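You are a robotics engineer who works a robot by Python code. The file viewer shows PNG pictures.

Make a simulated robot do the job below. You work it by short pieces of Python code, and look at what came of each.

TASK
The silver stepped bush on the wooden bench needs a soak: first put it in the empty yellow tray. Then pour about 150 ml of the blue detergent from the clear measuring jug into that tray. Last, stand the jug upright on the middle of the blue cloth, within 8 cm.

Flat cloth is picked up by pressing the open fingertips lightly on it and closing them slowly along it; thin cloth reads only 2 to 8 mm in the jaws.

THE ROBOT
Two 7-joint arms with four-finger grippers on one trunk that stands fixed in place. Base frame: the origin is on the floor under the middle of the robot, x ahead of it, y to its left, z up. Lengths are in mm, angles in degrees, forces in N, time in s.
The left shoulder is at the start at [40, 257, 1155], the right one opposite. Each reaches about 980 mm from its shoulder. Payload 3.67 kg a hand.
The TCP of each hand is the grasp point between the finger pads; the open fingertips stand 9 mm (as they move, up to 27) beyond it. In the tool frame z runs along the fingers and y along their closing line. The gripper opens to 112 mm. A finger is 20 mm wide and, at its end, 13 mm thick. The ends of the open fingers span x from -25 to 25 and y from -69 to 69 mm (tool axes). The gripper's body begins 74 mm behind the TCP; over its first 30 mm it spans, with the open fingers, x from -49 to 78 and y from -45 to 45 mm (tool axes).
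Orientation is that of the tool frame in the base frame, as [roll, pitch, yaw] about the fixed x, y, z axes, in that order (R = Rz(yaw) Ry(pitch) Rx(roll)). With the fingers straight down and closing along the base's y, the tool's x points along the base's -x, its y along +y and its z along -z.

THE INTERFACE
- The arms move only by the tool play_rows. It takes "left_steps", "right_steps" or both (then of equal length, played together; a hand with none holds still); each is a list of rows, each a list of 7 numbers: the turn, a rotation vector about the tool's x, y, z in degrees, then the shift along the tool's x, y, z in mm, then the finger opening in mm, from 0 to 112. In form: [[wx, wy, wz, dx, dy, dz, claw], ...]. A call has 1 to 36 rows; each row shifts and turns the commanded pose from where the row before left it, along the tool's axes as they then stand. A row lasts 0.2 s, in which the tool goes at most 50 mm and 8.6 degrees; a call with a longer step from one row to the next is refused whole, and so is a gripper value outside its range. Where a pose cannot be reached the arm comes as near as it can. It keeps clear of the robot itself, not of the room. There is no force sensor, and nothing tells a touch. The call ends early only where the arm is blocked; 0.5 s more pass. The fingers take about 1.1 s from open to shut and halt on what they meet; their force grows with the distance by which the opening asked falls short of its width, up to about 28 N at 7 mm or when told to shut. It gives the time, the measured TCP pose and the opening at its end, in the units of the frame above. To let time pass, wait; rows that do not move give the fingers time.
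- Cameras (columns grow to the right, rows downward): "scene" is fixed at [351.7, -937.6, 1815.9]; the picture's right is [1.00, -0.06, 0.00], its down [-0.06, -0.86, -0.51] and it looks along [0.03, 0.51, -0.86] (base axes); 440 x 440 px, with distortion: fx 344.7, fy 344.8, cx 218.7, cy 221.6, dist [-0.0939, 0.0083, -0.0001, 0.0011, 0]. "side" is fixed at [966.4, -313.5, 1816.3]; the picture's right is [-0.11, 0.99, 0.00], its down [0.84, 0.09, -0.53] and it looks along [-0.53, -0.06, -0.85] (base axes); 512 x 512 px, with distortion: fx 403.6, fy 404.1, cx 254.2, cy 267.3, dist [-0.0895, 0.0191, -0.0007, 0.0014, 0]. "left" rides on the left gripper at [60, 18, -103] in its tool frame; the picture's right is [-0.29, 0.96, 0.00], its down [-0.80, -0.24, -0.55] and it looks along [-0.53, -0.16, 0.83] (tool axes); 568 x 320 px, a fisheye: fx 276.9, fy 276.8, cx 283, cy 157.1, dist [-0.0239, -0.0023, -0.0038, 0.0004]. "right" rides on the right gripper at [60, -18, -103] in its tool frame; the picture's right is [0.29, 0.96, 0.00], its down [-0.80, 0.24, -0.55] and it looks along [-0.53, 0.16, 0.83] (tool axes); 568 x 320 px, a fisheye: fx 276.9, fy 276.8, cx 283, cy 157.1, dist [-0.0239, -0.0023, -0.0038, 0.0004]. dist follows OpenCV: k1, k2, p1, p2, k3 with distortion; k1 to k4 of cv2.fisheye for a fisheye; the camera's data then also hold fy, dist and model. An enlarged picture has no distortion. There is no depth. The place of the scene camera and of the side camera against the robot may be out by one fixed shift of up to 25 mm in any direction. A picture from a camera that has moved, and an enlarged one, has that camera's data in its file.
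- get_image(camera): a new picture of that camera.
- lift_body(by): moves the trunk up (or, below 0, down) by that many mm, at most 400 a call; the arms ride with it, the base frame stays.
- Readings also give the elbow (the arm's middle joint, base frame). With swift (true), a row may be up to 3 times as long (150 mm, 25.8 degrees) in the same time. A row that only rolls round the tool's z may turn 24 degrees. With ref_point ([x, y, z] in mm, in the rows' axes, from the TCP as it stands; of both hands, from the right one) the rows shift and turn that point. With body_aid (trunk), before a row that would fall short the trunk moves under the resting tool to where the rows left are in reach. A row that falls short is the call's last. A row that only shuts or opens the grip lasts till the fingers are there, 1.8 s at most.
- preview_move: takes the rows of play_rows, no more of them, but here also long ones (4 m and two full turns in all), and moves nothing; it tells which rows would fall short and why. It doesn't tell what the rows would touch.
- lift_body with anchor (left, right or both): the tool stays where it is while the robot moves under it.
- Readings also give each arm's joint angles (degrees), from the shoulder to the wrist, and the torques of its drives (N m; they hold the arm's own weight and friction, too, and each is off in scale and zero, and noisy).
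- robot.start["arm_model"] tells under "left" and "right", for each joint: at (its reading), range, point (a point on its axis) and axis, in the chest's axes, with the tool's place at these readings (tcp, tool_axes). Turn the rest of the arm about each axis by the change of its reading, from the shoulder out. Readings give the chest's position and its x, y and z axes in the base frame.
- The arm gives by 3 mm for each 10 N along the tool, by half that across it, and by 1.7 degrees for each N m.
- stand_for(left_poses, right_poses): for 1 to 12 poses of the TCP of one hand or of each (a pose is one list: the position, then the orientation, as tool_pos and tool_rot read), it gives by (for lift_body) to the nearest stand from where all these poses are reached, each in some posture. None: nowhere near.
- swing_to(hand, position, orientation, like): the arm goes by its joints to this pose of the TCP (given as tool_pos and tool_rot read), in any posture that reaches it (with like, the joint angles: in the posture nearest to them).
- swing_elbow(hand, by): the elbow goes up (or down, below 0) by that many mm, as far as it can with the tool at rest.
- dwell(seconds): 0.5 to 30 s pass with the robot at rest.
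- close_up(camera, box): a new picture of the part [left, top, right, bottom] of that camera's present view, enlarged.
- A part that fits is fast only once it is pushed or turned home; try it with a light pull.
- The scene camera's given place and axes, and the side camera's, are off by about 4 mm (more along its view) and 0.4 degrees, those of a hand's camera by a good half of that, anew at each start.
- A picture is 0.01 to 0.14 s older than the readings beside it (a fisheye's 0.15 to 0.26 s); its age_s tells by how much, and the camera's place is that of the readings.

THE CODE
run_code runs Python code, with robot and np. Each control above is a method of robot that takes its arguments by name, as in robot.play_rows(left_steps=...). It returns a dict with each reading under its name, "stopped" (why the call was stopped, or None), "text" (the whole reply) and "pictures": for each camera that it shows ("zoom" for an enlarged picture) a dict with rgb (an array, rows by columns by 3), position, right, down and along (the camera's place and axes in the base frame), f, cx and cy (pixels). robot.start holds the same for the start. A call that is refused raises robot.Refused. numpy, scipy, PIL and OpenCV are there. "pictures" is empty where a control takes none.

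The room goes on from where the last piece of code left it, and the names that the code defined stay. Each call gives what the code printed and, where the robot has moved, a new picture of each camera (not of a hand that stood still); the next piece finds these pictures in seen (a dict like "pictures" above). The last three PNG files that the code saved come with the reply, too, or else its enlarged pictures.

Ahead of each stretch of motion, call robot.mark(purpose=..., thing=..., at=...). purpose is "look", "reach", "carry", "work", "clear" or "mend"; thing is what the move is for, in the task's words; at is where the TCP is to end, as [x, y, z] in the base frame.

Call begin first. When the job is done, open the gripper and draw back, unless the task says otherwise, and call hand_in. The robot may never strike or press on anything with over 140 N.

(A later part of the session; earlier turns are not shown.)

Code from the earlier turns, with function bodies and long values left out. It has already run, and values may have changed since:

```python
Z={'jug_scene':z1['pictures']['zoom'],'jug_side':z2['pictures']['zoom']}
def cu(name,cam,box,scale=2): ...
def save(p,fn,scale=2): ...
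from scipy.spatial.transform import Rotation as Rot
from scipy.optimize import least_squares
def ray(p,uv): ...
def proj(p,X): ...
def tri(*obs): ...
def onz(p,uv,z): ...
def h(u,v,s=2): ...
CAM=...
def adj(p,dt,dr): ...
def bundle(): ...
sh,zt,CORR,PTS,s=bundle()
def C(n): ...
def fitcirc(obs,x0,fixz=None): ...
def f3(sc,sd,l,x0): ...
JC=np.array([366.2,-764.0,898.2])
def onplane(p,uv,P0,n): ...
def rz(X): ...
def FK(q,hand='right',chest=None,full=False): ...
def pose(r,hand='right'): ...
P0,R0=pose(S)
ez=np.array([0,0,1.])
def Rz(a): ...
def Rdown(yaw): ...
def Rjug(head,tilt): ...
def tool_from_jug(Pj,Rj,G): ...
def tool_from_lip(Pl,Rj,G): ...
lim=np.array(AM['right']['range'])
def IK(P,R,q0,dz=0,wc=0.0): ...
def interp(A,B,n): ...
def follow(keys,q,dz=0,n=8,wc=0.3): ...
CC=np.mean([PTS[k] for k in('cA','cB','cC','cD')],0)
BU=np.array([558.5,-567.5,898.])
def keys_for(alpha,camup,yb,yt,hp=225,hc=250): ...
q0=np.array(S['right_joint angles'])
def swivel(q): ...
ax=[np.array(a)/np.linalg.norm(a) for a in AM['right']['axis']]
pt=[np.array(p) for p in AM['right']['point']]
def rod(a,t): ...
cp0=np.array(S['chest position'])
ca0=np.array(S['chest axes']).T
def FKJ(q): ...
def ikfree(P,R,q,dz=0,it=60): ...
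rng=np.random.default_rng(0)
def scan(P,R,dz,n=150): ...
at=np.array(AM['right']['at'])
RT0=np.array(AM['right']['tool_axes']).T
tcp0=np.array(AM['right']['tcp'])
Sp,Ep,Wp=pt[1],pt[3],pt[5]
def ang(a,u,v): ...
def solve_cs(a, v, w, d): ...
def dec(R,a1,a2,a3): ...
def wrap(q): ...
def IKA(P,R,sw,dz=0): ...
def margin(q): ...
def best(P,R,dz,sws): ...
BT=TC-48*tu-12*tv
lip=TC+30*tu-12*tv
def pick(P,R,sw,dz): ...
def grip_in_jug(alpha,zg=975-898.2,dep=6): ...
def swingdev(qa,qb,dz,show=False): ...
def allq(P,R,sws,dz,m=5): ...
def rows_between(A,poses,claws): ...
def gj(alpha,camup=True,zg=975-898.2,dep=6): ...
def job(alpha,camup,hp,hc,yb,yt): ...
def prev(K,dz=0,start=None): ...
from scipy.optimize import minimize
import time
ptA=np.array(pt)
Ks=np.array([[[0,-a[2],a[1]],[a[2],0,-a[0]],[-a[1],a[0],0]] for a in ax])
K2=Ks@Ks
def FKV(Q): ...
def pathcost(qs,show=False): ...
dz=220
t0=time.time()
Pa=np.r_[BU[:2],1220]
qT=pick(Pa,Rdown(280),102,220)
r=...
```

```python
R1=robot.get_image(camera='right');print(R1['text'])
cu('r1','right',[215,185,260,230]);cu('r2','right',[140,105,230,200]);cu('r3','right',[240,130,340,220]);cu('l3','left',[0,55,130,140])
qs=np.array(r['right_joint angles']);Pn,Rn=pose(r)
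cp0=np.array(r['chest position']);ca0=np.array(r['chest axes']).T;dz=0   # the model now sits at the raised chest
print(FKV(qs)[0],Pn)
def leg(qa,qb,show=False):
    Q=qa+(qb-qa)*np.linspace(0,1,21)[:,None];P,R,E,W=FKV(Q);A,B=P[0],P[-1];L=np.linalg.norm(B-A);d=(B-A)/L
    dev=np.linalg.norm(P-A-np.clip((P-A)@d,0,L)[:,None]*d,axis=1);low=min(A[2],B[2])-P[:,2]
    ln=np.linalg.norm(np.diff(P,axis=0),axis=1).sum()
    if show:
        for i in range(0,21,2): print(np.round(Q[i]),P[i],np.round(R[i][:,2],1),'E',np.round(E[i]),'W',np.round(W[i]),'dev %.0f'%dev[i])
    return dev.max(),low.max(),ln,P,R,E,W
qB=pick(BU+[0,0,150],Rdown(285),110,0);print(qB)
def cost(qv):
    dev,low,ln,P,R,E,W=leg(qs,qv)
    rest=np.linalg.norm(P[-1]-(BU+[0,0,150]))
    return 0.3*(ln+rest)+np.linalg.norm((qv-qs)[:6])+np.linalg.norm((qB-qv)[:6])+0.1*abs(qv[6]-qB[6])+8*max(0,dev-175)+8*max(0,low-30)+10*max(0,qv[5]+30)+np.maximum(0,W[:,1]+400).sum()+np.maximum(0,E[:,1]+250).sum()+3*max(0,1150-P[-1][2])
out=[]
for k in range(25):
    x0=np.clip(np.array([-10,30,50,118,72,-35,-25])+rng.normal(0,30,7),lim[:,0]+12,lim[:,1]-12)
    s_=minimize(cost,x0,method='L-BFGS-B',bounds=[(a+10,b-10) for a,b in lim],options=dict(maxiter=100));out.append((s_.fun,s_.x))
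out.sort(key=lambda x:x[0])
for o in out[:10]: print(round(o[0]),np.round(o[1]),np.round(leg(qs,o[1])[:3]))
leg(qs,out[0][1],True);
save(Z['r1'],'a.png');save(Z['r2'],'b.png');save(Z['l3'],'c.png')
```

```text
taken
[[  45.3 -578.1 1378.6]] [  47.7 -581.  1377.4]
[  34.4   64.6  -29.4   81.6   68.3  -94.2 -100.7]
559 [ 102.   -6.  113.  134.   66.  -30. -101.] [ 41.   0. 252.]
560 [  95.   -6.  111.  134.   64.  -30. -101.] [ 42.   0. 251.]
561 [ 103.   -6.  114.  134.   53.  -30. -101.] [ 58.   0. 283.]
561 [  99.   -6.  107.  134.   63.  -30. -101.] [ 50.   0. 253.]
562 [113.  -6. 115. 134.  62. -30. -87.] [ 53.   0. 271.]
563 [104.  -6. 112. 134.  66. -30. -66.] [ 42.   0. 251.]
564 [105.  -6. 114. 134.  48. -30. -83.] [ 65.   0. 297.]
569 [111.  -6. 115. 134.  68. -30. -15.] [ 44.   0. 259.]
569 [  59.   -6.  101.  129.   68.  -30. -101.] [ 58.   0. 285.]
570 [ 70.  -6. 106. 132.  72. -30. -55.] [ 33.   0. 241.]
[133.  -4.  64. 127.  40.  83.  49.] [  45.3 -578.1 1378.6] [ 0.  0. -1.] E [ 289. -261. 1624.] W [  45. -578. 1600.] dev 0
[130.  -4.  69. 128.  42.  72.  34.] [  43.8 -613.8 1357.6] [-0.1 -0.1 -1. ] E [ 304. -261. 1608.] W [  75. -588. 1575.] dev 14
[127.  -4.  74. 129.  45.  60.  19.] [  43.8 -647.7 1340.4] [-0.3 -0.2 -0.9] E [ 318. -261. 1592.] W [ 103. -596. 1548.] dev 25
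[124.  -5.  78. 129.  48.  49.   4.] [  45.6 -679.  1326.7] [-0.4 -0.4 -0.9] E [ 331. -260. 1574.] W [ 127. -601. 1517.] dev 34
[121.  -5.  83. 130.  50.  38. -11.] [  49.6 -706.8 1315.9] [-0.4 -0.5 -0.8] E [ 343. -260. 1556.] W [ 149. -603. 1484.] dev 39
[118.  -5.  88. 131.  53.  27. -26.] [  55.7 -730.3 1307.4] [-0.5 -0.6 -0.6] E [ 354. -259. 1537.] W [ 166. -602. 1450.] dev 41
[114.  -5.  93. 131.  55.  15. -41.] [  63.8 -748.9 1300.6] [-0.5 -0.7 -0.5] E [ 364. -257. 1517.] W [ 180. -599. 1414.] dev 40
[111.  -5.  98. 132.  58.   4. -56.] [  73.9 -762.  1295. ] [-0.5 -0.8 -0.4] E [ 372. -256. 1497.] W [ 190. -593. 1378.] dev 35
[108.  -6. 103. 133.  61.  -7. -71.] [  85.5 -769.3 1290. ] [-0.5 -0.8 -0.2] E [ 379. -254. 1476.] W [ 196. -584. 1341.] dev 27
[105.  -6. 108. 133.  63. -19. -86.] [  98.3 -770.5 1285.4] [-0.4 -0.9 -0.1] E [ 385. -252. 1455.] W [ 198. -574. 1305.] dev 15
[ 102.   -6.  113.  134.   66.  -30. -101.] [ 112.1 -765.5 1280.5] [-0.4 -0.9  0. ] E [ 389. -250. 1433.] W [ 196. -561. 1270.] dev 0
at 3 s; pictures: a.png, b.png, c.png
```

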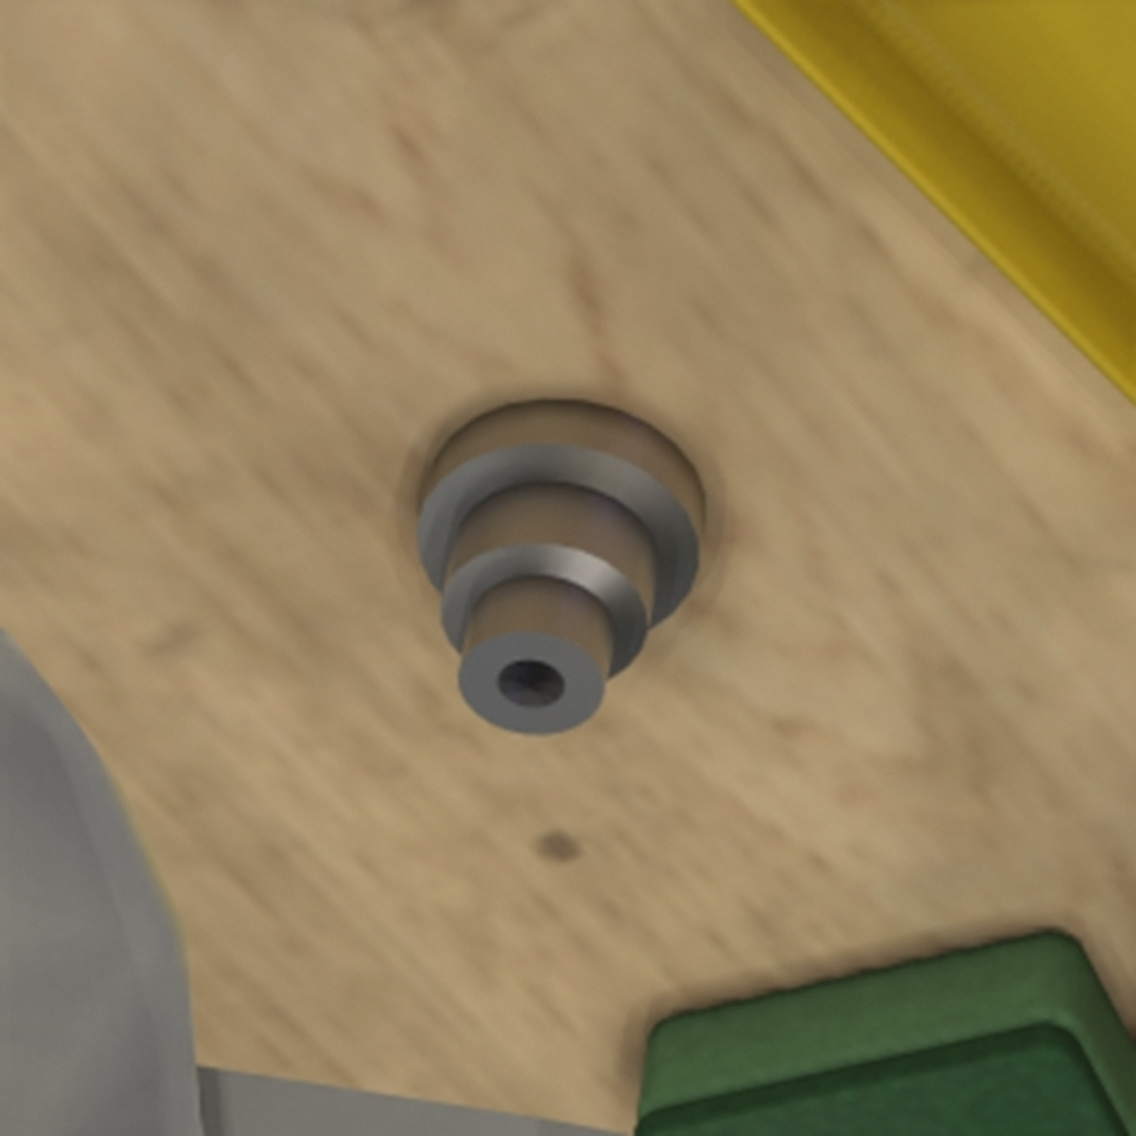

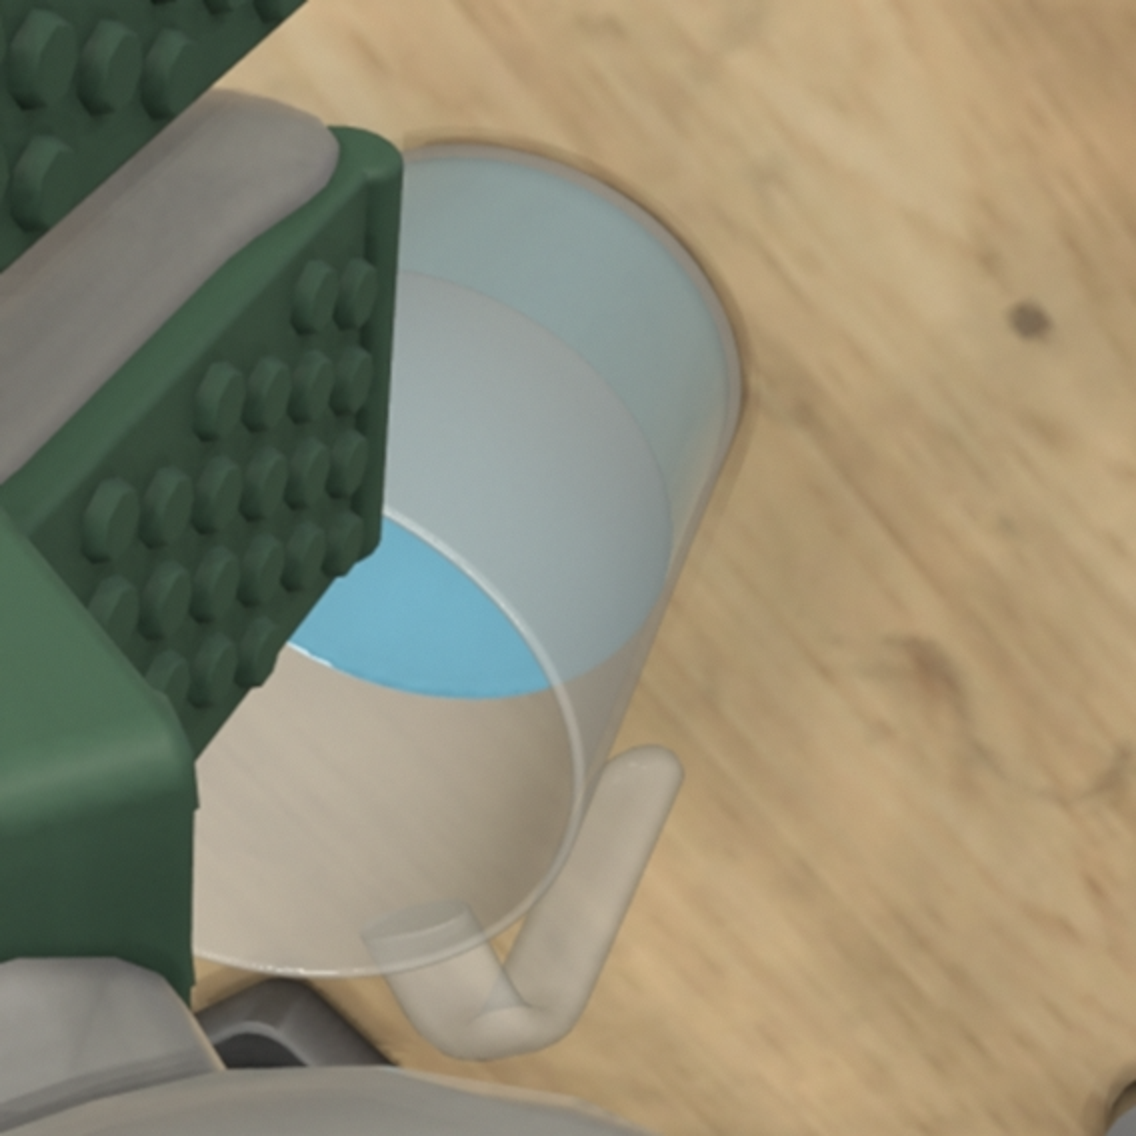

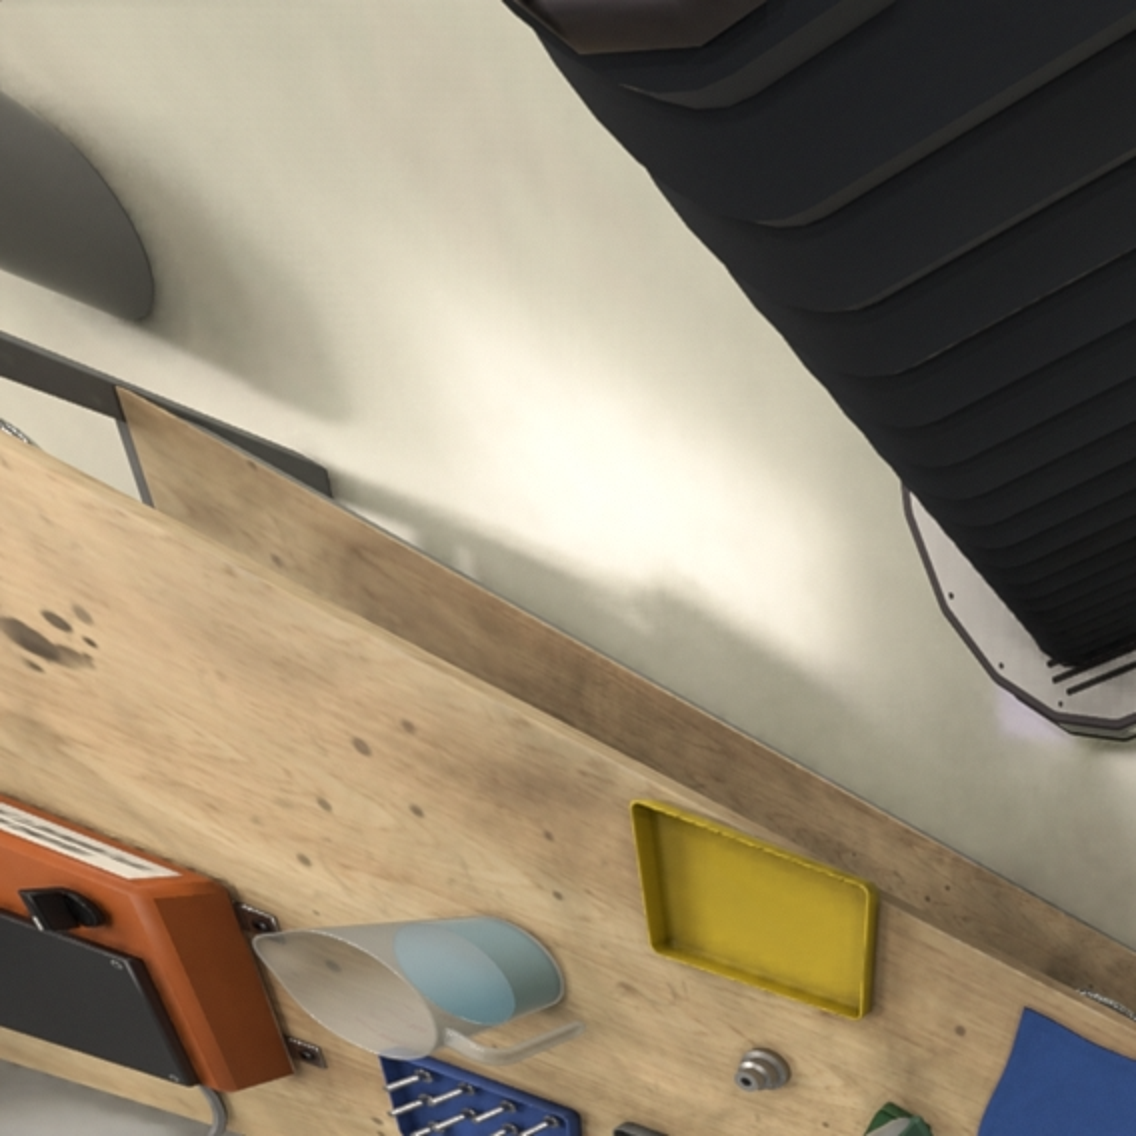

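```python
def swv(E,W):
    s_=ca0@Sp+cp0;a=(W-s_)/np.linalg.norm(W-s_);u=ez-a*(a@ez);u/=np.linalg.norm(u);v=np.cross(a,u)
    return np.degrees(np.arctan2((E-s_)@v,(E-s_)@u))%360
def cost2(qv,swmax):
    dev,low,ln,P,R,E,W=leg(qs,qv)
    rest=np.linalg.norm(P[-1]-(BU+[0,0,150]))
    return 0.3*(ln+rest)+np.linalg.norm((qv-qs)[:6])+np.linalg.norm((qB-qv)[:6])+0.1*abs(qv[6]-qB[6])+8*max(0,dev-175)+8*max(0,low-30)+10*max(0,qv[5]+35)+np.maximum(0,W[:,1]+400).sum()+np.maximum(0,E[:,1]+250).sum()+3*max(0,1150-P[-1][2])+10*max(0,swv(E[-1],W[-1])-swmax)
BEST={}
for swmax in (180,155,130):
    out=[]
    for k in range(12):
        x0=np.clip(np.array([-10,30,50,118,72,-35,-85])+rng.normal(0,25,7),lim[:,0]+12,lim[:,1]-12)
        s_=minimize(cost2,x0,args=(swmax,),method='L-BFGS-B',bounds=[(a+10,b-10) for a,b in lim],options=dict(maxiter=100));out.append((s_.fun,s_.x))
    out.sort(key=lambda x:x[0]);BEST[swmax]=out[0][1]
    print(swmax)
    for o in out[:3]: print(round(o[0]),np.round(o[1]),np.round(leg(qs,o[1])[:3]))
    leg(qs,out[0][1],True)
```

```text
180
608 [  -0.   -6.   88.  132.   84.  -35. -101.] [121.   0. 377.]
609 [  -0.   -6.   88.  131.   83.  -35. -103.] [122.   0. 382.]
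610 [  1.  -6.  96. 134.  81. -35. -94.] [ 78.   0. 294.]
[133.  -4.  64. 127.  40.  83.  49.] [  45.3 -578.1 1378.6] [ 0.  0. -1.] E [ 289. -261. 1624.] W [  45. -578. 1600.] dev 0
[120.  -4.  66. 128.  44.  71.  34.] [  38.4 -621.  1371.8] [-0.3 -0.2 -0.9] E [ 341. -261. 1559.] W [ 104. -583. 1580.] dev 33
[106.  -4.  69. 128.  49.  59.  19.] [  33.1 -661.6 1375. ] [-0.5 -0.3 -0.8] E [ 377. -260. 1484.] W [ 154. -587. 1545.] dev 64
[ 93.  -5.  71. 129.  53.  48.   4.] [  34.2 -698.2 1385.6] [-0.7 -0.5 -0.5] E [ 393. -259. 1402.] W [ 190. -590. 1500.] dev 91
[ 80.  -5.  73. 129.  57.  36. -11.] [  44.3 -729.1 1398.9] [-0.8 -0.6 -0.2] E [ 390. -258. 1319.] W [ 212. -593. 1447.] dev 110
[ 66.  -5.  76. 130.  62.  24. -26.] [  63.8 -753.  1409.9] [-0.7 -0.7  0.1] E [ 368. -256. 1239.] W [ 218. -595. 1392.] dev 120
[ 53.  -5.  78. 130.  66.  12. -41.] [  90.9 -768.9 1414. ] [-0.5 -0.8  0.3] E [ 328. -255. 1166.] W [ 208. -596. 1340.] dev 119
[ 40.  -6.  81. 130.  71.   0. -56.] [ 121.9 -776.2 1407.4] [-0.3 -0.8  0.5] E [ 271. -254. 1105.] W [ 183. -597. 1293.] dev 106
[ 26.  -6.  83. 131.  75. -11. -71.] [ 151.6 -774.6 1388.6] [ 0.  -0.8  0.6] E [ 202. -253. 1058.] W [ 147. -596. 1257.] dev 81
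[ 13.  -6.  85. 131.  79. -23. -86.] [ 174.7 -764.2 1357.9] [ 0.3 -0.8  0.6] E [ 124. -251. 1029.] W [ 102. -596. 1234.] dev 45
[  -0.   -6.   88.  132.   84.  -35. -101.] [ 185.8 -745.6 1318.1] [ 0.6 -0.7  0.4] E [  41. -250. 1020.] W [  54. -594. 1224.] dev 0
155
636 [-23.  -6.  92. 134.  91. -35. -84.] [107.   0. 337.]
637 [ -24.   -6.   84.  132.  102.  -35. -100.] [143.   0. 408.]
638 [ -26.   -6.   89.  134.   83.  -35. -101.] [124.   0. 377.]
[133.  -4.  64. 127.  40.  83.  49.] [  45.3 -578.1 1378.6] [ 0.  0. -1.] E [ 289. -261. 1624.] W [  45. -578. 1600.] dev 0
[117.  -4.  66. 128.  45.  71.  36.] [  40.5 -621.3 1368.3] [-0.3 -0.2 -0.9] E [ 349. -261. 1547.] W [ 112. -583. 1574.] dev 26
[102.  -4.  69. 129.  50.  59.  23.] [  35.1 -661.8 1367.4] [-0.6 -0.3 -0.7] E [ 385. -260. 1456.] W [ 165. -587. 1530.] dev 53
[ 86.  -5.  72. 129.  55.  48.   9.] [  34.1 -697.9 1373.9] [-0.7 -0.5 -0.4] E [ 394. -259. 1359.] W [ 200. -590. 1474.] dev 77
[ 71.  -5.  75. 130.  60.  36.  -4.] [  40.4 -728.  1383.6] [-0.8 -0.6 -0.1] E [ 377. -258. 1263.] W [ 213. -592. 1411.] dev 96
[ 55.  -5.  78. 131.  65.  24. -17.] [  54.9 -750.6 1391.8] [-0.7 -0.7  0.2] E [ 334. -257. 1175.] W [ 205. -593. 1350.] dev 105
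[ 39.  -5.  80. 131.  70.  12. -31.] [  75.8 -765.  1393.9] [-0.5 -0.8  0.4] E [ 269. -255. 1103.] W [ 178. -594. 1298.] dev 105
[ 24.  -6.  83. 132.  75.   0. -44.] [  99.5 -770.4 1386.5] [-0.2 -0.8  0.6] E [ 187. -254. 1051.] W [ 136. -593. 1259.] dev 94
[  8.  -6.  86. 133.  80. -11. -58.] [ 120.9 -766.6 1368.4] [ 0.2 -0.8  0.6] E [  93. -253. 1023.] W [  84. -592. 1238.] dev 72
[ -8.  -6.  89. 133.  86. -23. -71.] [ 134.8 -753.9 1340.6] [ 0.5 -0.7  0.5] E [  -5. -251. 1023.] W [  30. -589. 1236.] dev 40
[-23.  -6.  92. 134.  91. -35. -84.] [ 136.4 -732.6 1306.6] [ 0.7 -0.7  0.2] E [ -99. -250. 1049.] W [ -21. -586. 1253.] dev 0
130
670 [ -48.   -6.   92.  134.   98.  -35. -102.] [110.   0. 341.]
672 [ -49.   -5.   94.  133.   93.  -35. -108.] [ 97.   0. 325.]
674 [-47.  -6.  85. 134. 114. -35. -86.] [147.   0. 402.]
[133.  -4.  64. 127.  40.  83.  49.] [  45.3 -578.1 1378.6] [ 0.  0. -1.] E [ 289. -261. 1624.] W [  45. -578. 1600.] dev 0
[115.  -4.  66. 128.  46.  71.  34.] [  42.3 -622.9 1367.9] [-0.4 -0.2 -0.9] E [ 356. -261. 1533.] W [ 121. -583. 1571.] dev 24
[ 97.  -4.  69. 129.  51.  59.  19.] [  38.  -664.8 1366.5] [-0.6 -0.4 -0.7] E [ 390. -260. 1426.] W [ 179. -587. 1519.] dev 51
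[ 79.  -5.  72. 129.  57.  48.   4.] [  38.1 -701.7 1372. ] [-0.8 -0.5 -0.4] E [ 390. -259. 1314.] W [ 212. -590. 1452.] dev 77
[ 61.  -5.  75. 130.  63.  36. -11.] [  45.6 -731.9 1379.8] [-0.8 -0.6 -0. ] E [ 353. -258. 1207.] W [ 218. -592. 1381.] dev 97
[ 43.  -5.  78. 131.  69.  24. -27.] [  60.7 -754.  1384.6] [-0.6 -0.7  0.3] E [ 285. -257. 1117.] W [ 197. -593. 1316.] dev 109
[ 24.  -5.  80. 131.  75.  12. -42.] [  80.9 -767.  1381.8] [-0.3 -0.8  0.5] E [ 192. -255. 1054.] W [ 155. -594. 1265.] dev 110
[  6.  -6.  83. 132.  80.   0. -57.] [ 101.4 -770.4 1368.6] [ 0.  -0.8  0.6] E [  84. -254. 1022.] W [  98. -593. 1236.] dev 99
[-12.  -6.  86. 133.  86. -11. -72.] [ 116.2 -764.  1345. ] [ 0.4 -0.8  0.5] E [ -28. -253. 1027.] W [  37. -592. 1231.] dev 76
[-30.  -6.  89. 133.  92. -23. -87.] [ 120.1 -747.9 1314.1] [ 0.6 -0.7  0.3] E [-134. -251. 1066.] W [ -21. -589. 1250.] dev 42
[ -48.   -6.   92.  134.   98.  -35. -102.] [ 109.1 -722.8 1281.6] [ 0.8 -0.6 -0. ] E [-221. -250. 1137.] W [ -65. -586. 1290.] dev 0
at 3 s; pictures: none, as the robot has not moved
```

```python
Pa=BU+[0,0,190];qB=pick(Pa,Rdown(285),112,0);print(qB)
def cost3(qv):
    a=leg(qs,qv);b=leg(qv,qB)
    c=0.5*(a[2]+b[2])+np.linalg.norm((qv-qs))+np.linalg.norm((qB-qv))
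    for l in (a,b):
        dev,low,ln,P,R,E,W=l
        c+=8*max(0,dev-160)+8*max(0,low-20)+np.maximum(0,W[:,1]+420).sum()+np.maximum(0,E[:,1]+260).sum()
        dj=np.linalg.norm(P[:,:2]-JC[:2],axis=1);c+=np.sum(np.maximum(0,1200-P[:,2])*(dj<200))
    return c+5*max(0,25-abs(qv[5]))
out=[]
for k in range(16):
    x0=np.clip(np.array([0,10,70,125,80,-35,-70])+rng.normal(0,20,7),lim[:,0]+12,lim[:,1]-12)
    s_=minimize(cost3,x0,method='L-BFGS-B',bounds=[(a+10,b-10) for a,b in lim],options=dict(maxiter=100));out.append((s_.fun,s_.x))
out.sort(key=lambda x:x[0])
for o in out[:5]: print(round(o[0]),np.round(o[1]),np.round(leg(qs,o[1])[:3]),np.round(leg(o[1],qB)[:3]))
qv=out[0][1];leg(qs,qv,True);leg(qv,qB,True);
```

```text
[  36.8   65.3  -27.7   83.    68.9  -98.6 -100.3]
961 [-53.   8.  66. 118.  34.  89. -33.] [11.  0. 44.] [160.  19. 970.]
1005 [-39.  16. 100. 117.  94. -50. -37.] [ 93.   0. 391.] [103.   0. 769.]
1005 [-39.  16. 100. 117.  94. -50. -37.] [ 93.   0. 391.] [103.   0. 769.]
1005 [-39.  16. 100. 117.  94. -50. -37.] [ 93.   0. 391.] [103.   0. 769.]
1005 [-39.  16. 100. 117.  94. -50. -37.] [ 93.   0. 391.] [103.   0. 769.]
[133.  -4.  64. 127.  40.  83.  49.] [  45.3 -578.1 1378.6] [ 0.  0. -1.] E [ 289. -261. 1624.] W [  45. -578. 1600.] dev 0
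[114.  -3.  64. 126.  39.  84.  41.] [  44.4 -580.1 1377.9] [-0.3  0.  -0.9] E [ 356. -269. 1532.] W [ 117. -585. 1587.] dev 2
[ 96.  -2.  64. 125.  38.  84.  33.] [  43.6 -582.2 1378.4] [-0.6  0.  -0.8] E [ 390. -276. 1423.] W [ 180. -592. 1552.] dev 4
[ 77.  -0.  64. 124.  38.  85.  25.] [  43.6 -584.2 1379.7] [-0.8  0.1 -0.5] E [ 388. -283. 1309.] W [ 229. -598. 1499.] dev 6
[ 59.   1.  64. 123.  37.  86.  16.] [  44.8 -586.2 1381.4] [-1.   0.1 -0.2] E [ 349. -291. 1202.] W [ 259. -605. 1434.] dev 8
[ 40.   2.  65. 122.  37.  86.   8.] [  47.3 -588.3 1382.9] [-1.   0.1  0.1] E [ 278. -298. 1113.] W [ 267. -612. 1362.] dev 9
[ 21.   3.  65. 121.  36.  87.  -0.] [  51.2 -590.3 1383.3] [-0.9  0.1  0.4] E [ 182. -305. 1053.] W [ 251. -619. 1293.] dev 10
[  3.   4.  65. 121.  35.  87.  -9.] [  55.8 -592.3 1382.2] [-0.7  0.1  0.7] E [  73. -312. 1025.] W [ 215. -625. 1232.] dev 10
[-16.   5.  65. 120.  35.  88. -17.] [  60.5 -594.4 1379.1] [-0.5  0.2  0.9] E [ -40. -320. 1035.] W [ 161. -632. 1185.] dev 9
[-34.   7.  65. 119.  34.  89. -25.] [  64.4 -596.4 1373.7] [-0.1  0.2  1. ] E [-142. -327. 1080.] W [  96. -639. 1159.] dev 6
[-53.   8.  66. 118.  34.  89. -33.] [  66.7 -598.4 1366.5] [0.2 0.2 1. ] E [-225. -334. 1155.] W [  27. -646. 1154.] dev 0
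[-53.   8.  66. 118.  34.  89. -33.] [  66.7 -598.4 1366.5] [0.2 0.2 1. ] E [-225. -334. 1155.] W [  27. -646. 1154.] dev 0
[-44.  14.  56. 114.  37.  70. -40.] [ 172.8 -664.3 1331.9] [ 0.3 -0.1  1. ] E [-178. -366. 1119.] W [ 114. -640. 1120.] dev 75
[-35.  19.  47. 111.  41.  52. -47.] [ 299.8 -697.  1290.9] [ 0.4 -0.3  0.8] E [-126. -395. 1095.] W [ 203. -624. 1106.] dev 122
[-26.  25.  38. 107.  44.  33. -53.] [ 432.7 -688.9 1250.7] [ 0.7 -0.4  0.6] E [ -71. -424. 1083.] W [ 286. -603. 1109.] dev 137
[-17.  31.  28. 104.  48.  14. -60.] [ 551.5 -645.9 1213.2] [ 0.9 -0.3  0.4] E [ -17. -450. 1083.] W [ 360. -579. 1125.] dev 129
[ -8.  37.  19. 100.  51.  -5. -67.] [ 639.7 -584.8 1176.5] [ 1.  -0.1  0.1] E [  33. -475. 1095.] W [ 422. -555. 1150.] dev 121
[  1.  42.  10.  97.  55. -23. -74.] [ 689.  -527.5 1138.7] [ 1.   0.  -0.2] E [  77. -497. 1117.] W [ 471. -537. 1179.] dev 146
[ 10.  48.   0.  93.  58. -42. -80.] [ 699.5 -493.2 1102.6] [ 0.9  0.1 -0.5] E [ 114. -518. 1147.] W [ 509. -526. 1211.] dev 160
[ 19.  54.  -9.  90.  62. -61. -87.] [ 676.7 -491.6 1076. ] [ 0.6  0.2 -0.8] E [ 140. -538. 1183.] W [ 536. -527. 1244.] dev 141
[ 28.  60. -18.  86.  65. -80. -94.] [ 627.5 -520.3 1068.8] [ 0.3  0.1 -0.9] E [ 156. -555. 1222.] W [ 553. -541. 1276.] dev 86
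[  37.   65.  -28.   83.   69.  -99. -100.] [ 558.5 -567.4 1088. ] [-0. -0. -1.] E [ 161. -570. 1261.] W [ 559. -567. 1309.] dev 0
at 3 s; pictures: none, as the robot has not moved
```

```python
qv=out[1][1];leg(qs,qv,True);leg(qv,qB,True)
CAM.update(r1='right',r2='right',r3='right',l3='left')
print(proj(C('r1'),PTS['bush'])*2+.5, tri((C('r1'),h(531,683)),(C('l3'),h(746,1077)),(C('l2'),h(552,697))))
```

```text
[133.  -4.  64. 127.  40.  83.  49.] [  45.3 -578.1 1378.6] [ 0.  0. -1.] E [ 289. -261. 1624.] W [  45. -578. 1600.] dev 0
[116.  -2.  67. 126.  45.  70.  41.] [  34.4 -636.2 1367.4] [-0.4 -0.2 -0.9] E [ 353. -274. 1538.] W [ 117. -597. 1569.] dev 28
[ 99.  -0.  71. 125.  51.  56.  32.] [  23.8 -691.2 1368.8] [-0.7 -0.3 -0.7] E [ 387. -287. 1436.] W [ 169. -614. 1517.] dev 54
[ 82.   2.  75. 124.  56.  43.  24.] [  19.5 -740.7 1379.1] [-0.8 -0.5 -0.3] E [ 389. -300. 1330.] W [ 197. -629. 1452.] dev 75
[ 64.   4.  78. 123.  62.  30.  15.] [  24.7 -782.6 1392.9] [-0.8 -0.6  0. ] E [ 359. -312. 1228.] W [ 197. -644. 1385.] dev 88
[ 47.   6.  82. 122.  67.  16.   6.] [  39.1 -815.4 1404.4] [-0.6 -0.7  0.4] E [ 299. -325. 1141.] W [ 172. -656. 1327.] dev 93
[ 30.   8.  86. 121.  72.   3.  -2.] [  60.1 -837.7 1409.2] [-0.3 -0.8  0.6] E [ 216. -337. 1076.] W [ 128. -667. 1285.] dev 88
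[ 13.  10.  89. 120.  78. -10. -11.] [  83.2 -848.8 1404.8] [ 0.1 -0.8  0.6] E [ 118. -348. 1040.] W [  72. -676. 1266.] dev 76
[ -4.  12.  93. 119.  83. -24. -19.] [ 103.4 -848.6 1391. ] [ 0.4 -0.7  0.5] E [  14. -360. 1036.] W [  15. -684. 1272.] dev 58
[-22.  14.  96. 118.  89. -37. -28.] [ 116.  -837.4 1369.9] [ 0.7 -0.7  0.3] E [ -84. -371. 1063.] W [ -34. -690. 1302.] dev 32
[-39.  16. 100. 117.  94. -50. -37.] [ 117.7 -816.2 1345.7] [ 0.8 -0.6 -0. ] E [-169. -383. 1119.] W [ -67. -694. 1350.] dev 0
[-39.  16. 100. 117.  94. -50. -37.] [ 117.7 -816.2 1345.7] [ 0.8 -0.6 -0. ] E [-169. -383. 1119.] W [ -67. -694. 1350.] dev 0
[-31.  21.  87. 113.  92. -55. -43.] [ 231.6 -799.2 1287.4] [ 0.9 -0.4 -0.1] E [-121. -411. 1100.] W [  26. -720. 1308.] dev 41
[-24.  26.  74. 110.  89. -60. -49.] [ 342.  -756.4 1248.5] [ 1.  -0.1 -0.2] E [ -72. -437. 1091.] W [ 126. -727. 1285.] dev 60
[-16.  31.  62. 107.  87. -65. -56.] [ 437.5 -696.3 1223.6] [ 1.   0.1 -0.2] E [ -23. -460. 1091.] W [ 224. -715. 1278.] dev 69
[ -8.  36.  49. 103.  84. -70. -62.] [ 511.8 -629.6 1205.4] [ 0.9  0.3 -0.3] E [  22. -481. 1101.] W [ 313. -689. 1282.] dev 79
[ -1.  40.  36. 100.  82. -75. -68.] [ 562.9 -567.4 1187.8] [ 0.8  0.4 -0.5] E [  63. -500. 1117.] W [ 389. -655. 1293.] dev 91
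[  7.  45.  23.  96.  79. -79. -75.] [ 592.8 -519.8 1167.1] [ 0.6  0.4 -0.6] E [  98. -516. 1140.] W [ 450. -619. 1304.] dev 98
[ 14.  50.  11.  93.  76. -84. -81.] [ 604.7 -494.2 1143.4] [ 0.5  0.4 -0.8] E [ 126. -532. 1168.] W [ 496. -587. 1312.] dev 103
[ 22.  55.  -2.  90.  74. -89. -88.] [ 602.  -494.5 1119.4] [ 0.3  0.3 -0.9] E [ 146. -545. 1198.] W [ 528. -565. 1316.] dev 90
[ 29.  60. -15.  86.  71. -94. -94.] [ 586.5 -520.3 1099.5] [ 0.2  0.2 -1. ] E [ 157. -558. 1230.] W [ 549. -558. 1315.] dev 56
[  37.   65.  -28.   83.   69.  -99. -100.] [ 558.5 -567.4 1088. ] [-0. -0. -1.] E [ 161. -570. 1261.] W [ 559. -567. 1309.] dev 0
[[532.7 695.7]] (array([ 555.5, -567.5,  942.7]), [1.3, 4.1, 3.1])
at 3 s; pictures: none, as the robot has not moved
```

```python
def eul(R): return Rot.from_matrix(R).as_euler('xyz',degrees=True).tolist()
def brief(r):
    q=np.array(r['right_joint angles']);P,R,E,W=FKV(q)
    print('t',r['t'],'stopped',r['stopped'],r['right_tool_pos'],r['right_tool_rot'],'w',r['right_gripper_width'],'q',q,'elbow',r['right_elbow'],'sw %.0f'%swv(E[0],W[0]),'chest',r['chest position'],'tq',r['right_joint torques'])
Pv,Rv,_,_=FKV(qv)
robot.mark(purpose='reach',thing='silver stepped bush',at=[558.5,-567.5,940.5])
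try:
    r=robot.swing_to(hand='right',position=Pv[0].tolist(),orientation=eul(Rv[0]),like=qv.tolist());brief(r)
    if r['stopped'] is None and np.abs(np.array(r['right_joint angles'])-qv).max()<20:
        r=robot.swing_to(hand='right',position=Pa.tolist(),orientation=eul(Rdown(285)),like=qB.tolist());brief(r)
except robot.Refused as e: print('refused',e)
```

```text
t 11.8 stopped None [117.7, -816.2, 1345.8] [-121.6, 87.7, -155.2] w 111.8 q [ 127.6   39.5   82.7  117.1  -35.3 -115.9 -123.9] elbow [236.9, -509.6, 1530.4] sw 303 chest [5.0, -3.9, 1373.0] tq [4.17, -14.04, -8.24, -4.95, 0.98, -1.12, 0.16]
at 12 s; pictures: scene, right, side
```

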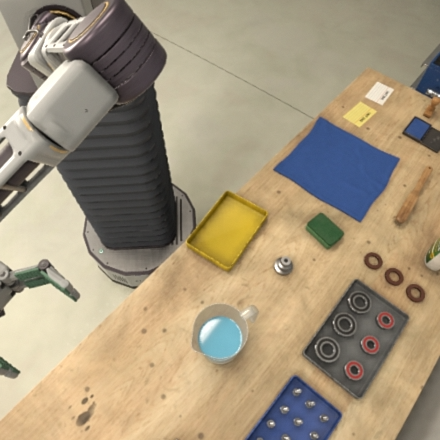

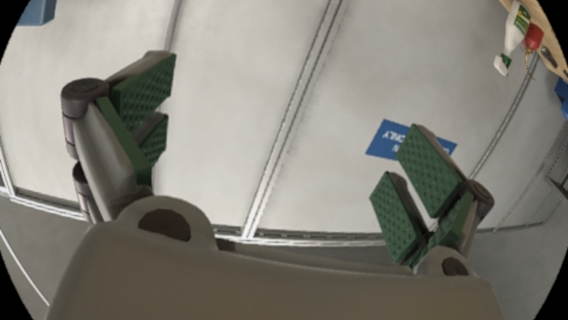

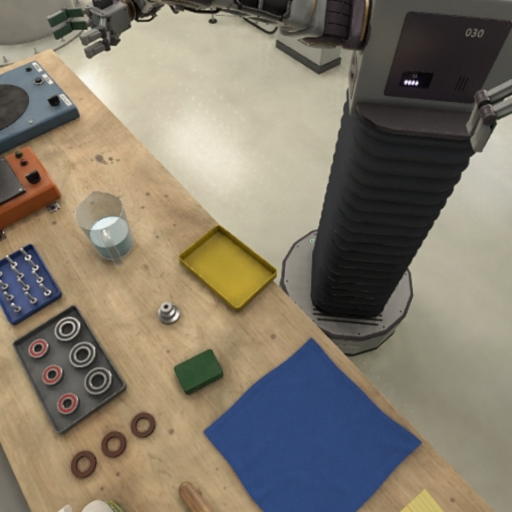

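```python
qs=np.array(r['right_joint angles']);Pn,Rn=pose(r);print(FKV(qs)[0],Pn)
for sw in range(0,360,20):
    o=sorted([q for q in IKA(Pn,Rn,sw) if q[5]<0],key=lambda q:-margin(q))
    print(sw,np.round(o[0]),round(margin(o[0])))
res=[]
for zz in (100,190,300):
  for yaw in (240,285,330):
    for sw,qb in allq(BU+[0,0,zz],Rdown(yaw),range(40,261,15),0,4):
        if qb[5]<0: res.append((np.round(leg(qs,qb)[:3]),zz,yaw,sw,np.round(qb)))
res.sort(key=lambda x:x[0][0])
for x in res[:20]: print(x)
print(prev(job(22,True,209,250,285,305),0,(Pn,Rn)))
```

```text
[[ 115.1 -813.5 1347.6]] [ 117.7 -816.2 1345.8]
0 [   7.  152. -106.  117.  -74.  -78. -149.] -5
20 [  27.  157. -105.  117.  -85.  -63. -152.] -10
40 [  45.  161. -103.  117.  -97.  -47. -152.] -14
60 [  64.  165. -100.  117. -115.  -31. -145.] -18
80 [  82.  167.  -95.  117. -150.  -19. -120.] -20
100 [-80.  12.  90. 117. 150. -19. -69.] -14
120 [-61.  13.  95. 117. 115. -31. -44.] 5
140 [-43.  15.  99. 117.  97. -47. -37.] 23
160 [-25.  18. 103. 117.  85. -63. -37.] 27
180 [ -6.  23. 105. 117.  74. -78. -40.] 27
200 [ 13.  28. 106. 117.  62. -93. -46.] 22
220 [  33.   32.  105.  117.   49. -106.  -55.] 9
240 [  54.   37.  102.  117.   32. -117.  -68.] -2
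260 [  76.   39.   97.  117.   11. -123.  -85.] -8
280 [ 100.   41.   90.  117.  -11. -123. -104.] -8
300 [ -57.  140.  -96.  117.  -32. -117. -121.] -2
320 [ 146.   37.   79.  117.  -49. -106. -134.] 9
340 [ 167.   33.   76.  117.  -62.  -93. -143.] 3
(array([123.,   0., 602.]), 300, 240, 250, array([  79.,  -11.,   70.,   83.,  -77., -106., -129.]))
(array([123.,   0., 602.]), 300, 330, 250, array([  79.,  -11.,   70.,   83.,  -77., -106.,  141.]))
(array([146.,   0., 666.]), 190, 240, 250, array([  71.,  -12.,   76.,   83.,  -70.,  -98., -127.]))
(array([146.,   0., 666.]), 190, 330, 250, array([ 71., -12.,  76.,  83., -70., -98., 143.]))
(array([165.,   0., 695.]), 190, 240, 235, array([  61.,   -9.,   63.,   83.,  -58., -106., -123.]))
(array([165.,   0., 695.]), 190, 285, 235, array([  61.,   -9.,   63.,   83.,  -58., -106., -168.]))
(array([165.,   0., 695.]), 190, 330, 235, array([  61.,   -9.,   63.,   83.,  -58., -106.,  147.]))
(array([168.,   0., 735.]), 100, 240, 250, array([  66.,  -12.,   80.,   79.,  -66.,  -90., -125.]))
(array([168.,   0., 735.]), 100, 330, 250, array([ 66., -12.,  80.,  79., -66., -90., 145.]))
(array([188.,   0., 767.]), 100, 240, 235, array([  56.,   -9.,   67.,   79.,  -53.,  -98., -120.]))
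(array([188.,   0., 767.]), 100, 285, 235, array([  56.,   -9.,   67.,   79.,  -53.,  -98., -165.]))
(array([188.,   0., 767.]), 100, 330, 235, array([ 56.,  -9.,  67.,  79., -53., -98., 150.]))
(array([209.,   0., 804.]), 100, 240, 220, array([  47.,   -4.,   55.,   79.,  -40., -104., -114.]))
(array([209.,   0., 804.]), 100, 285, 220, array([  47.,   -4.,   55.,   79.,  -40., -104., -159.]))
(array([209.,   0., 804.]), 100, 330, 220, array([  47.,   -4.,   55.,   79.,  -40., -104.,  156.]))
(array([232.,   0., 851.]), 100, 240, 205, array([  39.,    3.,   44.,   79.,  -26., -109., -106.]))
(array([232.,   0., 851.]), 100, 285, 205, array([  39.,    3.,   44.,   79.,  -26., -109., -151.]))
(array([232.,   0., 851.]), 100, 330, 205, array([  39.,    3.,   44.,   79.,  -26., -109.,  164.]))
(array([ 320.,    0., 1069.]), 100, 240, 160, array([  25.,   29.,   14.,   79.,   21., -110.,  -78.]))
(array([ 320.,    0., 1069.]), 100, 285, 160, array([  25.,   29.,   14.,   79.,   21., -110., -123.]))
right hand would fall short: row 5, 6 (row 5: joint 6, 7 at its end (1 is at the shoulder); short by 73.0 mm and 0.0 degrees; another posture of the arm reaches the last pose; with body_aid the robot looks for a place from which the rows are in reach)
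at 12 s; pictures: scene, side
```

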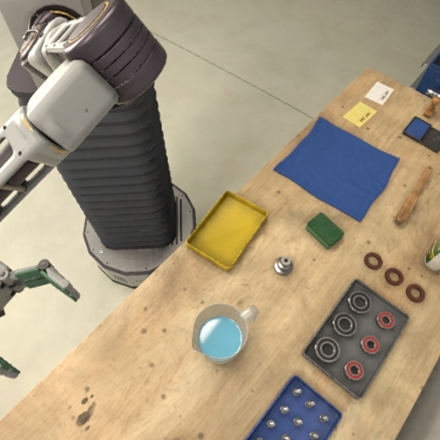

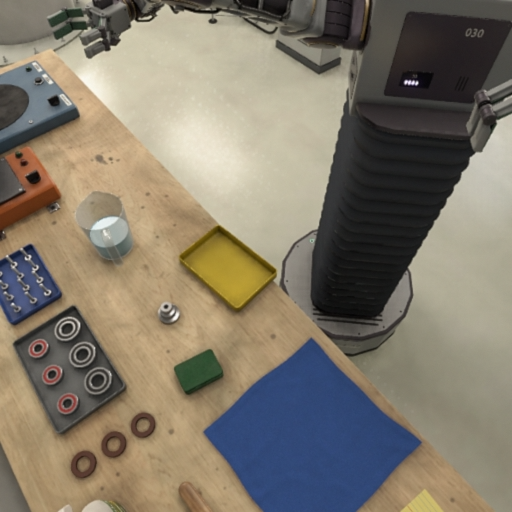

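```python
from scipy.ndimage import gaussian_filter1d
def traj(keys,v=40,w=7,ramp=3,smooth=1.0,ramp_out=None):
    """keys: (P,R,claw); returns poses and claws per row, corners rounded, eased at both ends"""
    Ps=[keys[0][0]];Qs=[Rot.from_matrix(keys[0][1]).as_quat()];Cs=[keys[0][2]];ds=0.05
    for A,B in zip(keys[:-1],keys[1:]):
        vv=B[3] if len(B)>3 else v; ww=B[4] if len(B)>4 else w
        L=max(np.linalg.norm(B[0]-A[0])/vv,np.degrees(Rot.from_matrix(A[1].T@B[1]).magnitude())/ww,0.1);n=int(np.ceil(L/ds))
        for i,(P,R) in enumerate(interp(A[:2],B[:2],n)):
            q=Rot.from_matrix(R).as_quat();Ps.append(P);Qs.append(q if q@Qs[-1]>0 else -q);Cs.append(A[2]+(B[2]-A[2])*(i+1)/n)
    X=np.c_[np.array(Ps),np.array(Qs),Cs];k=int(4*smooth/ds)+1;k=min(k,len(X)-1)
    if smooth>0:
        Xp=np.vstack([2*X[0]-X[k:0:-1],X,2*X[-1]-X[-2:-k-2:-1]]);X=gaussian_filter1d(Xp,min(smooth/ds,k/4),axis=0)[k:-k]
    L=(len(X)-1)*ds;ro=ramp if ramp_out is None else ramp_out;N=int(np.ceil(L+(ramp+ro)/2))
    tt=np.arange(N)+.5;vel=np.minimum(1,np.minimum(tt/max(ramp,1e-6),(N-tt)/max(ro,1e-6)));s_=np.cumsum(vel);s_=s_/s_[-1]*(len(X)-1)
    Y=np.array([np.interp(s_,np.arange(len(X)),X[:,j]) for j in range(8)]).T
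    poses=[(y[:3],Rot.from_quat(y[3:7]).as_matrix()) for y in Y];poses[-1]=(np.array(keys[-1][0],float),keys[-1][1])
    return poses,np.clip(Y[:,7],0,112)
def simik(poses,q,every=4):
    for i,(P,R) in enumerate(poses):
        def res(x):
            p,r_,_,_=FKV(x);return np.r_[p[0]-P,np.degrees(Rot.from_matrix(r_[0]@R.T).as_rotvec())*4,0.03*(x-q)]
        s_=least_squares(res,np.clip(q,lim[:,0]+.6,lim[:,1]-.6),bounds=(lim[:,0]+.5,lim[:,1]-.5));q=s_.x
        if i%every==every-1 or i==len(poses)-1:
            _,_,E,W=FKV(q);print(i,np.round(P),np.round(q),'sw %.0f err %.1f'%(swv(E[0],W[0]),np.linalg.norm(s_.fun[:6])),np.round(E[0]))
    return q
def Rtool(head,pitch):  # camera up; pitch below the horizontal
    z=np.array([np.cos(np.radians(head))*np.cos(np.radians(pitch)),np.sin(np.radians(head))*np.cos(np.radians(pitch)),-np.sin(np.radians(pitch))])
    y=np.array([np.cos(np.radians(head-90)),np.sin(np.radians(head-90)),0]);return np.stack([np.cross(y,z),y,z],1)
print(np.allclose(Rtool(285,90),Rdown(285)))
CMD=(Pn,Rn)
for yb in (300,340):
    poses,cl=traj([(*CMD,112),(np.array([480,-620,1160.]),Rtool(yb-5,45),90),(BU+[0,0,125],Rtool(yb,90),62)],v=45,w=7)
    print(len(poses));q_=simik(poses,qs)
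    print(robot.preview_move(right_steps=rows_between(CMD,poses,cl))['text'])
```

```text
True
34
3 [ 155. -796. 1327.] [ 126.   36.   86.  118.  -41. -114. -142.] sw 303 err 0.0 [ 256. -489. 1530.]
7 [ 214. -764. 1296.] [ 114.   27.   90.  121.  -42. -113. -162.] sw 294 err 0.0 [ 315. -446. 1491.]
11 [ 274. -732. 1266.] [  94.   14.   91.  125.  -35. -112. -171.] sw 274 err 0.0 [ 374. -374. 1393.]
15 [ 334. -699. 1235.] [  69.    0.   81.  128.  -25. -108. -171.] sw 247 err 0.0 [ 371. -292. 1250.]
19 [ 393. -667. 1205.] [  48.   -8.   65.  128.  -24.  -99. -171.] sw 225 err 0.0 [ 311. -237. 1146.]
23 [ 453. -635. 1174.] [  31.   -9.   46.  123.  -32.  -91. -171.] sw 208 err 0.0 [ 242. -227. 1084.]
27 [ 505. -603. 1115.] [  31.   -5.   39.  110.  -35.  -98. -171.] sw 202 err 0.0 [ 242. -249. 1082.]
31 [ 551. -573. 1037.] [  41.   -0.   45.   86.  -32. -109. -170.] sw 209 err 0.0 [ 290. -277. 1123.]
33 [ 558. -568. 1023.] [  43.    1.   46.   80.  -31. -110. -170.] sw 210 err 0.0 [ 298. -285. 1131.]
every row is in reach
35
3 [ 153. -797. 1328.] [ 131.   31.   88.  126.  -35. -105. -114.] sw 310 err 0.0 [ 258. -463. 1560.]
7 [ 210. -766. 1298.] [137.  17.  97. 135. -31. -84. -96.] sw 319 err 0.0 [ 266. -391. 1610.]
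11 [ 267. -735. 1269.] [146.   8. 108. 139. -26. -61. -77.] sw 330 err 0.0 [ 243. -335. 1652.]
15 [ 324. -705. 1240.] [156.   7. 120. 137. -21. -40. -61.] sw 342 err 0.0 [ 199. -325. 1681.]
19 [ 381. -674. 1211.] [164.  13. 129. 132. -14. -25. -47.] sw 356 err 0.0 [ 155. -363. 1690.]
23 [ 437. -643. 1182.] [169.  25. 136. 126.  -6. -16. -37.] sw 10 err 0.0 [ 125. -426. 1671.]
27 [ 492. -612. 1138.] [162.  32. 145. 117.   2.  -6. -27.] sw 15 err 0.0 [ 154. -461. 1638.]
31 [ 540. -580. 1055.] [121.   3. 138.  93.  60.  40. -52.] sw 326 err 0.0 [ 354. -297. 1531.]
34 [ 558. -568. 1023.] [111.   3. 136.  80.  54.  52. -41.] sw 320 err 0.0 [ 377. -295. 1476.]
every row is in reach
at 12 s; pictures: scene, side
```

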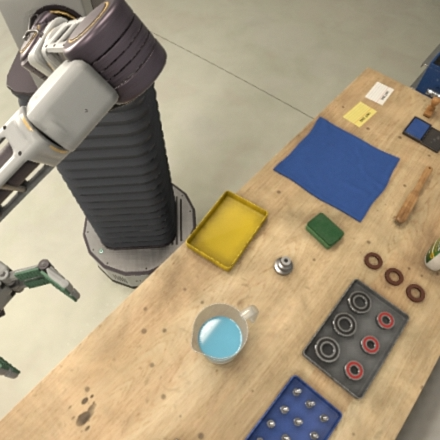

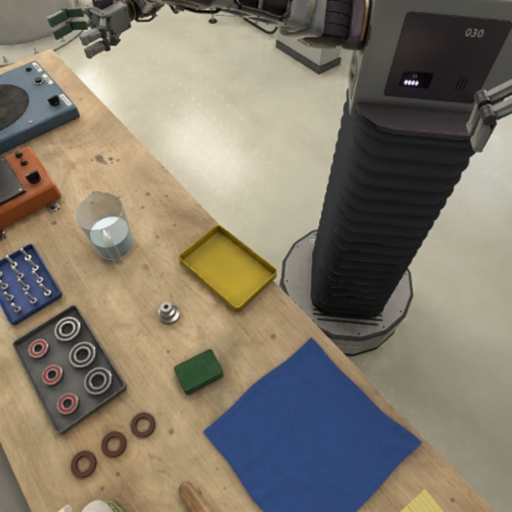

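```python
def roll(R,a): return R@Rot.from_euler('z',a,degrees=True).as_matrix()
def first(yb,h1=-55,h2=-45):
    return traj([(*CMD,112),(np.array([300,-745,1255.]),roll(Rtool(h1,10),85),112),(np.array([480,-640,1150.]),roll(Rtool(h2,40),-20),90),(BU+[0,0,125],Rtool(yb,90),62)],v=45,w=8,smooth=2,ramp=2)
for yb in (345,):
    poses,cl=first(yb);print(len(poses));q_=simik(poses,qs,3)
    print(robot.preview_move(right_steps=rows_between(CMD,poses,cl)[:36])['text'])
    K=job(22,True,209,255,yb,323)
    K[4]=('up',(np.r_[BT[:2],1010],Rtool(315,80)))
    for (na,A),(nb,B) in zip([('s',poses[-1])]+K[1:-1],K[1:]):
        print(nb,end=' ');q_=simik(interp(A,B,8),q_,8)
    print(prev([('p',p) for p in poses[2::3]]+[('p',poses[-1])]+K[1:],0,CMD))
```

```text
35
2 [ 148. -804. 1331.] [ 121.   34.   87.  121.  -32. -111. -137.] sw 300 err 0.0 [ 275. -479. 1517.]
5 [ 194. -786. 1308.] [ 112.   23.   93.  128.  -25. -103. -155.] sw 293 err 0.0 [ 330. -425. 1486.]
8 [ 239. -769. 1285.] [ 103.   11.   99.  133.  -14.  -92. -171.] sw 286 err 0.0 [ 374. -353. 1444.]
11 [ 284. -750. 1263.] [  77.   -5.   97.  135.    3.  -81. -171.] sw 260 err 0.0 [ 385. -259. 1291.]
14 [ 325. -730. 1240.] [  52.  -13.   86.  135.    9.  -73. -171.] sw 235 err 0.0 [ 320. -211. 1161.]
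17 [ 363. -708. 1218.] [  30.  -11.   72.  134.   11.  -72. -171.] sw 213 err 0.0 [ 227. -219. 1074.]
20 [ 400. -687. 1197.] [  13.   -3.   59.  131.   10.  -73. -171.] sw 193 err 0.0 [ 135. -267. 1032.]
23 [ 437. -665. 1174.] [   0.   10.   46.  128.    9.  -78. -171.] sw 173 err 0.0 [  67. -342. 1031.]
26 [ 474. -641. 1146.] [  -4.   25.   35.  122.   12.  -85. -171.] sw 157 err 0.0 [  45. -424. 1062.]
29 [ 511. -611. 1099.] [   3.   36.   24.  110.   21.  -97. -171.] sw 148 err 0.0 [  83. -475. 1098.]
32 [ 547. -579. 1042.] [  17.   42.    8.   89.   35. -106. -171.] sw 143 err 0.0 [ 149. -496. 1136.]
34 [ 558. -568. 1023.] [  24.   44.   -1.   80.   42. -106. -171.] sw 139 err 0.0 [ 173. -502. 1155.]
every row is in reach
bush 7 [ 558. -568.  940.] [  21.   44.   -7.   74.   44.  -95. -171.] sw 133 err 0.0 [ 164. -500. 1148.]
lift 7 [ 528. -552.  998.] [  15.   48.   -1.   87.   48. -103. -167.] sw 132 err 0.0 [ 135. -517. 1153.]
tray 7 [ 392. -488.  944.] [ -16.   39.   17.  113.   42. -102. -141.] sw 133 err 0.0 [  -5. -484. 1106.]
up 7 [ 392. -488. 1010.] [ -19.   38.   22.  125.   37. -105. -131.] sw 135 err 0.0 [ -17. -481. 1106.]
pregrasp 7 [ 415. -656. 1003.] [ -31.   31.   20.  116.  -28.  -62. -104.] sw 131 err 0.0 [ -85. -445. 1102.]
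jug 7 [ 446. -713.  977.] [ -24.   34.   19.  104.  -26.  -56. -103.] sw 129 err 0.0 [ -47. -463. 1100.]
jlift 7 [ 446. -713. 1047.] [ -26.   37.   24.  112.  -18.  -62. -110.] sw 128 err 0.0 [ -51. -481. 1116.]
pre 7 [ 593. -334. 1084.] [  8.  11. -19. 110. -52. -87. -95.] sw 166 err 0.0 [ 118. -313. 1033.]
p45 7 [ 580. -342. 1115.] [  1.  11. -15. 119. -53. -76. -75.] sw 167 err 0.0 [  78. -318. 1027.]
p60 7 [ 558. -353. 1140.] [ -5.  12. -12. 125. -54. -70. -63.] sw 168 err 0.0 [  45. -324. 1026.]
back 7 [ 593. -334. 1084.] [  8.  11. -19. 110. -52. -87. -95.] sw 166 err 0.0 [ 118. -313. 1033.]
overcloth 7 [ 827. -114. 1031.] [  37.    2.  -35.   64.  -35.  -52. -116.] sw 157 err 0.0 [ 276. -250. 1109.]
cloth 7 [ 827. -114.  981.] [  37.    1.  -36.   57.  -40.  -47. -109.] sw 156 err 0.0 [ 275. -243. 1108.]
every row is in reach
at 12 s; pictures: scene, side
```

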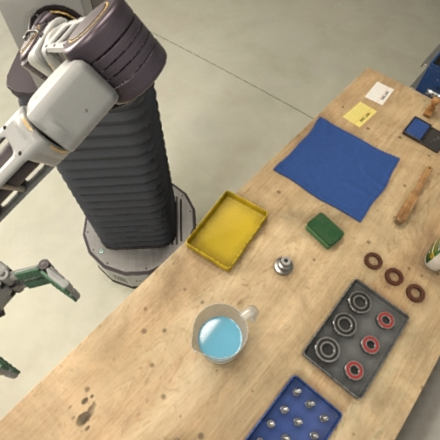

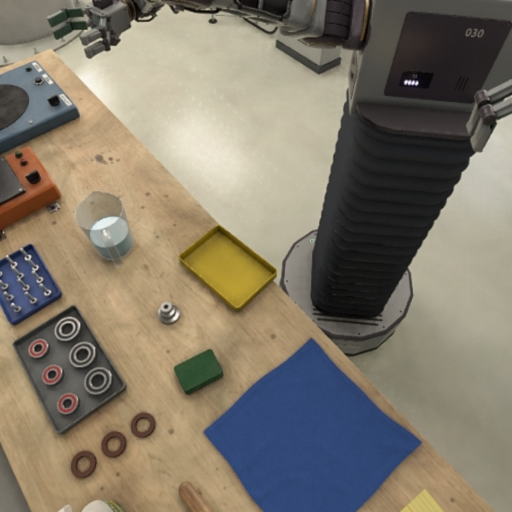

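```python
def play(poses,cl,**kw):
    global CMD,r
    rows=rows_between(CMD,poses,cl)
    for i in range(0,len(rows),36):
        r=robot.play_rows(right_steps=rows[i:i+36],**kw)
        if r['stopped']: break
    CMD=poses[-1];brief(r)
    P,R=pose(r);print('err',P-CMD[0],np.round(np.degrees(Rot.from_matrix(R@CMD[1].T).as_rotvec()),2))
    if r['stopped']: print(r['text'])
    return r
robot.mark(purpose='reach',thing='silver stepped bush',at=[558.5,-567.5,940.5])
poses,cl=first(345);play(poses,cl);
```

```text
t 19.2 stopped None [558.9, -568.1, 1024.7] [180.0, 0.1, -14.8] w 62.8 q [  24.3   51.8   -8.8   81.3   51.9 -101.8 -166.7] elbow [161.5, -528.9, 1187.6] sw 128 chest [6.4, -1.7, 1373.6] tq [17.91, 18.97, 6.25, 8.9, 0.05, -0.03, 0.16]
err [ 0.4 -0.6  1.7] [0.  0.1 0.2]
at 19 s; pictures: scene, right, side
```

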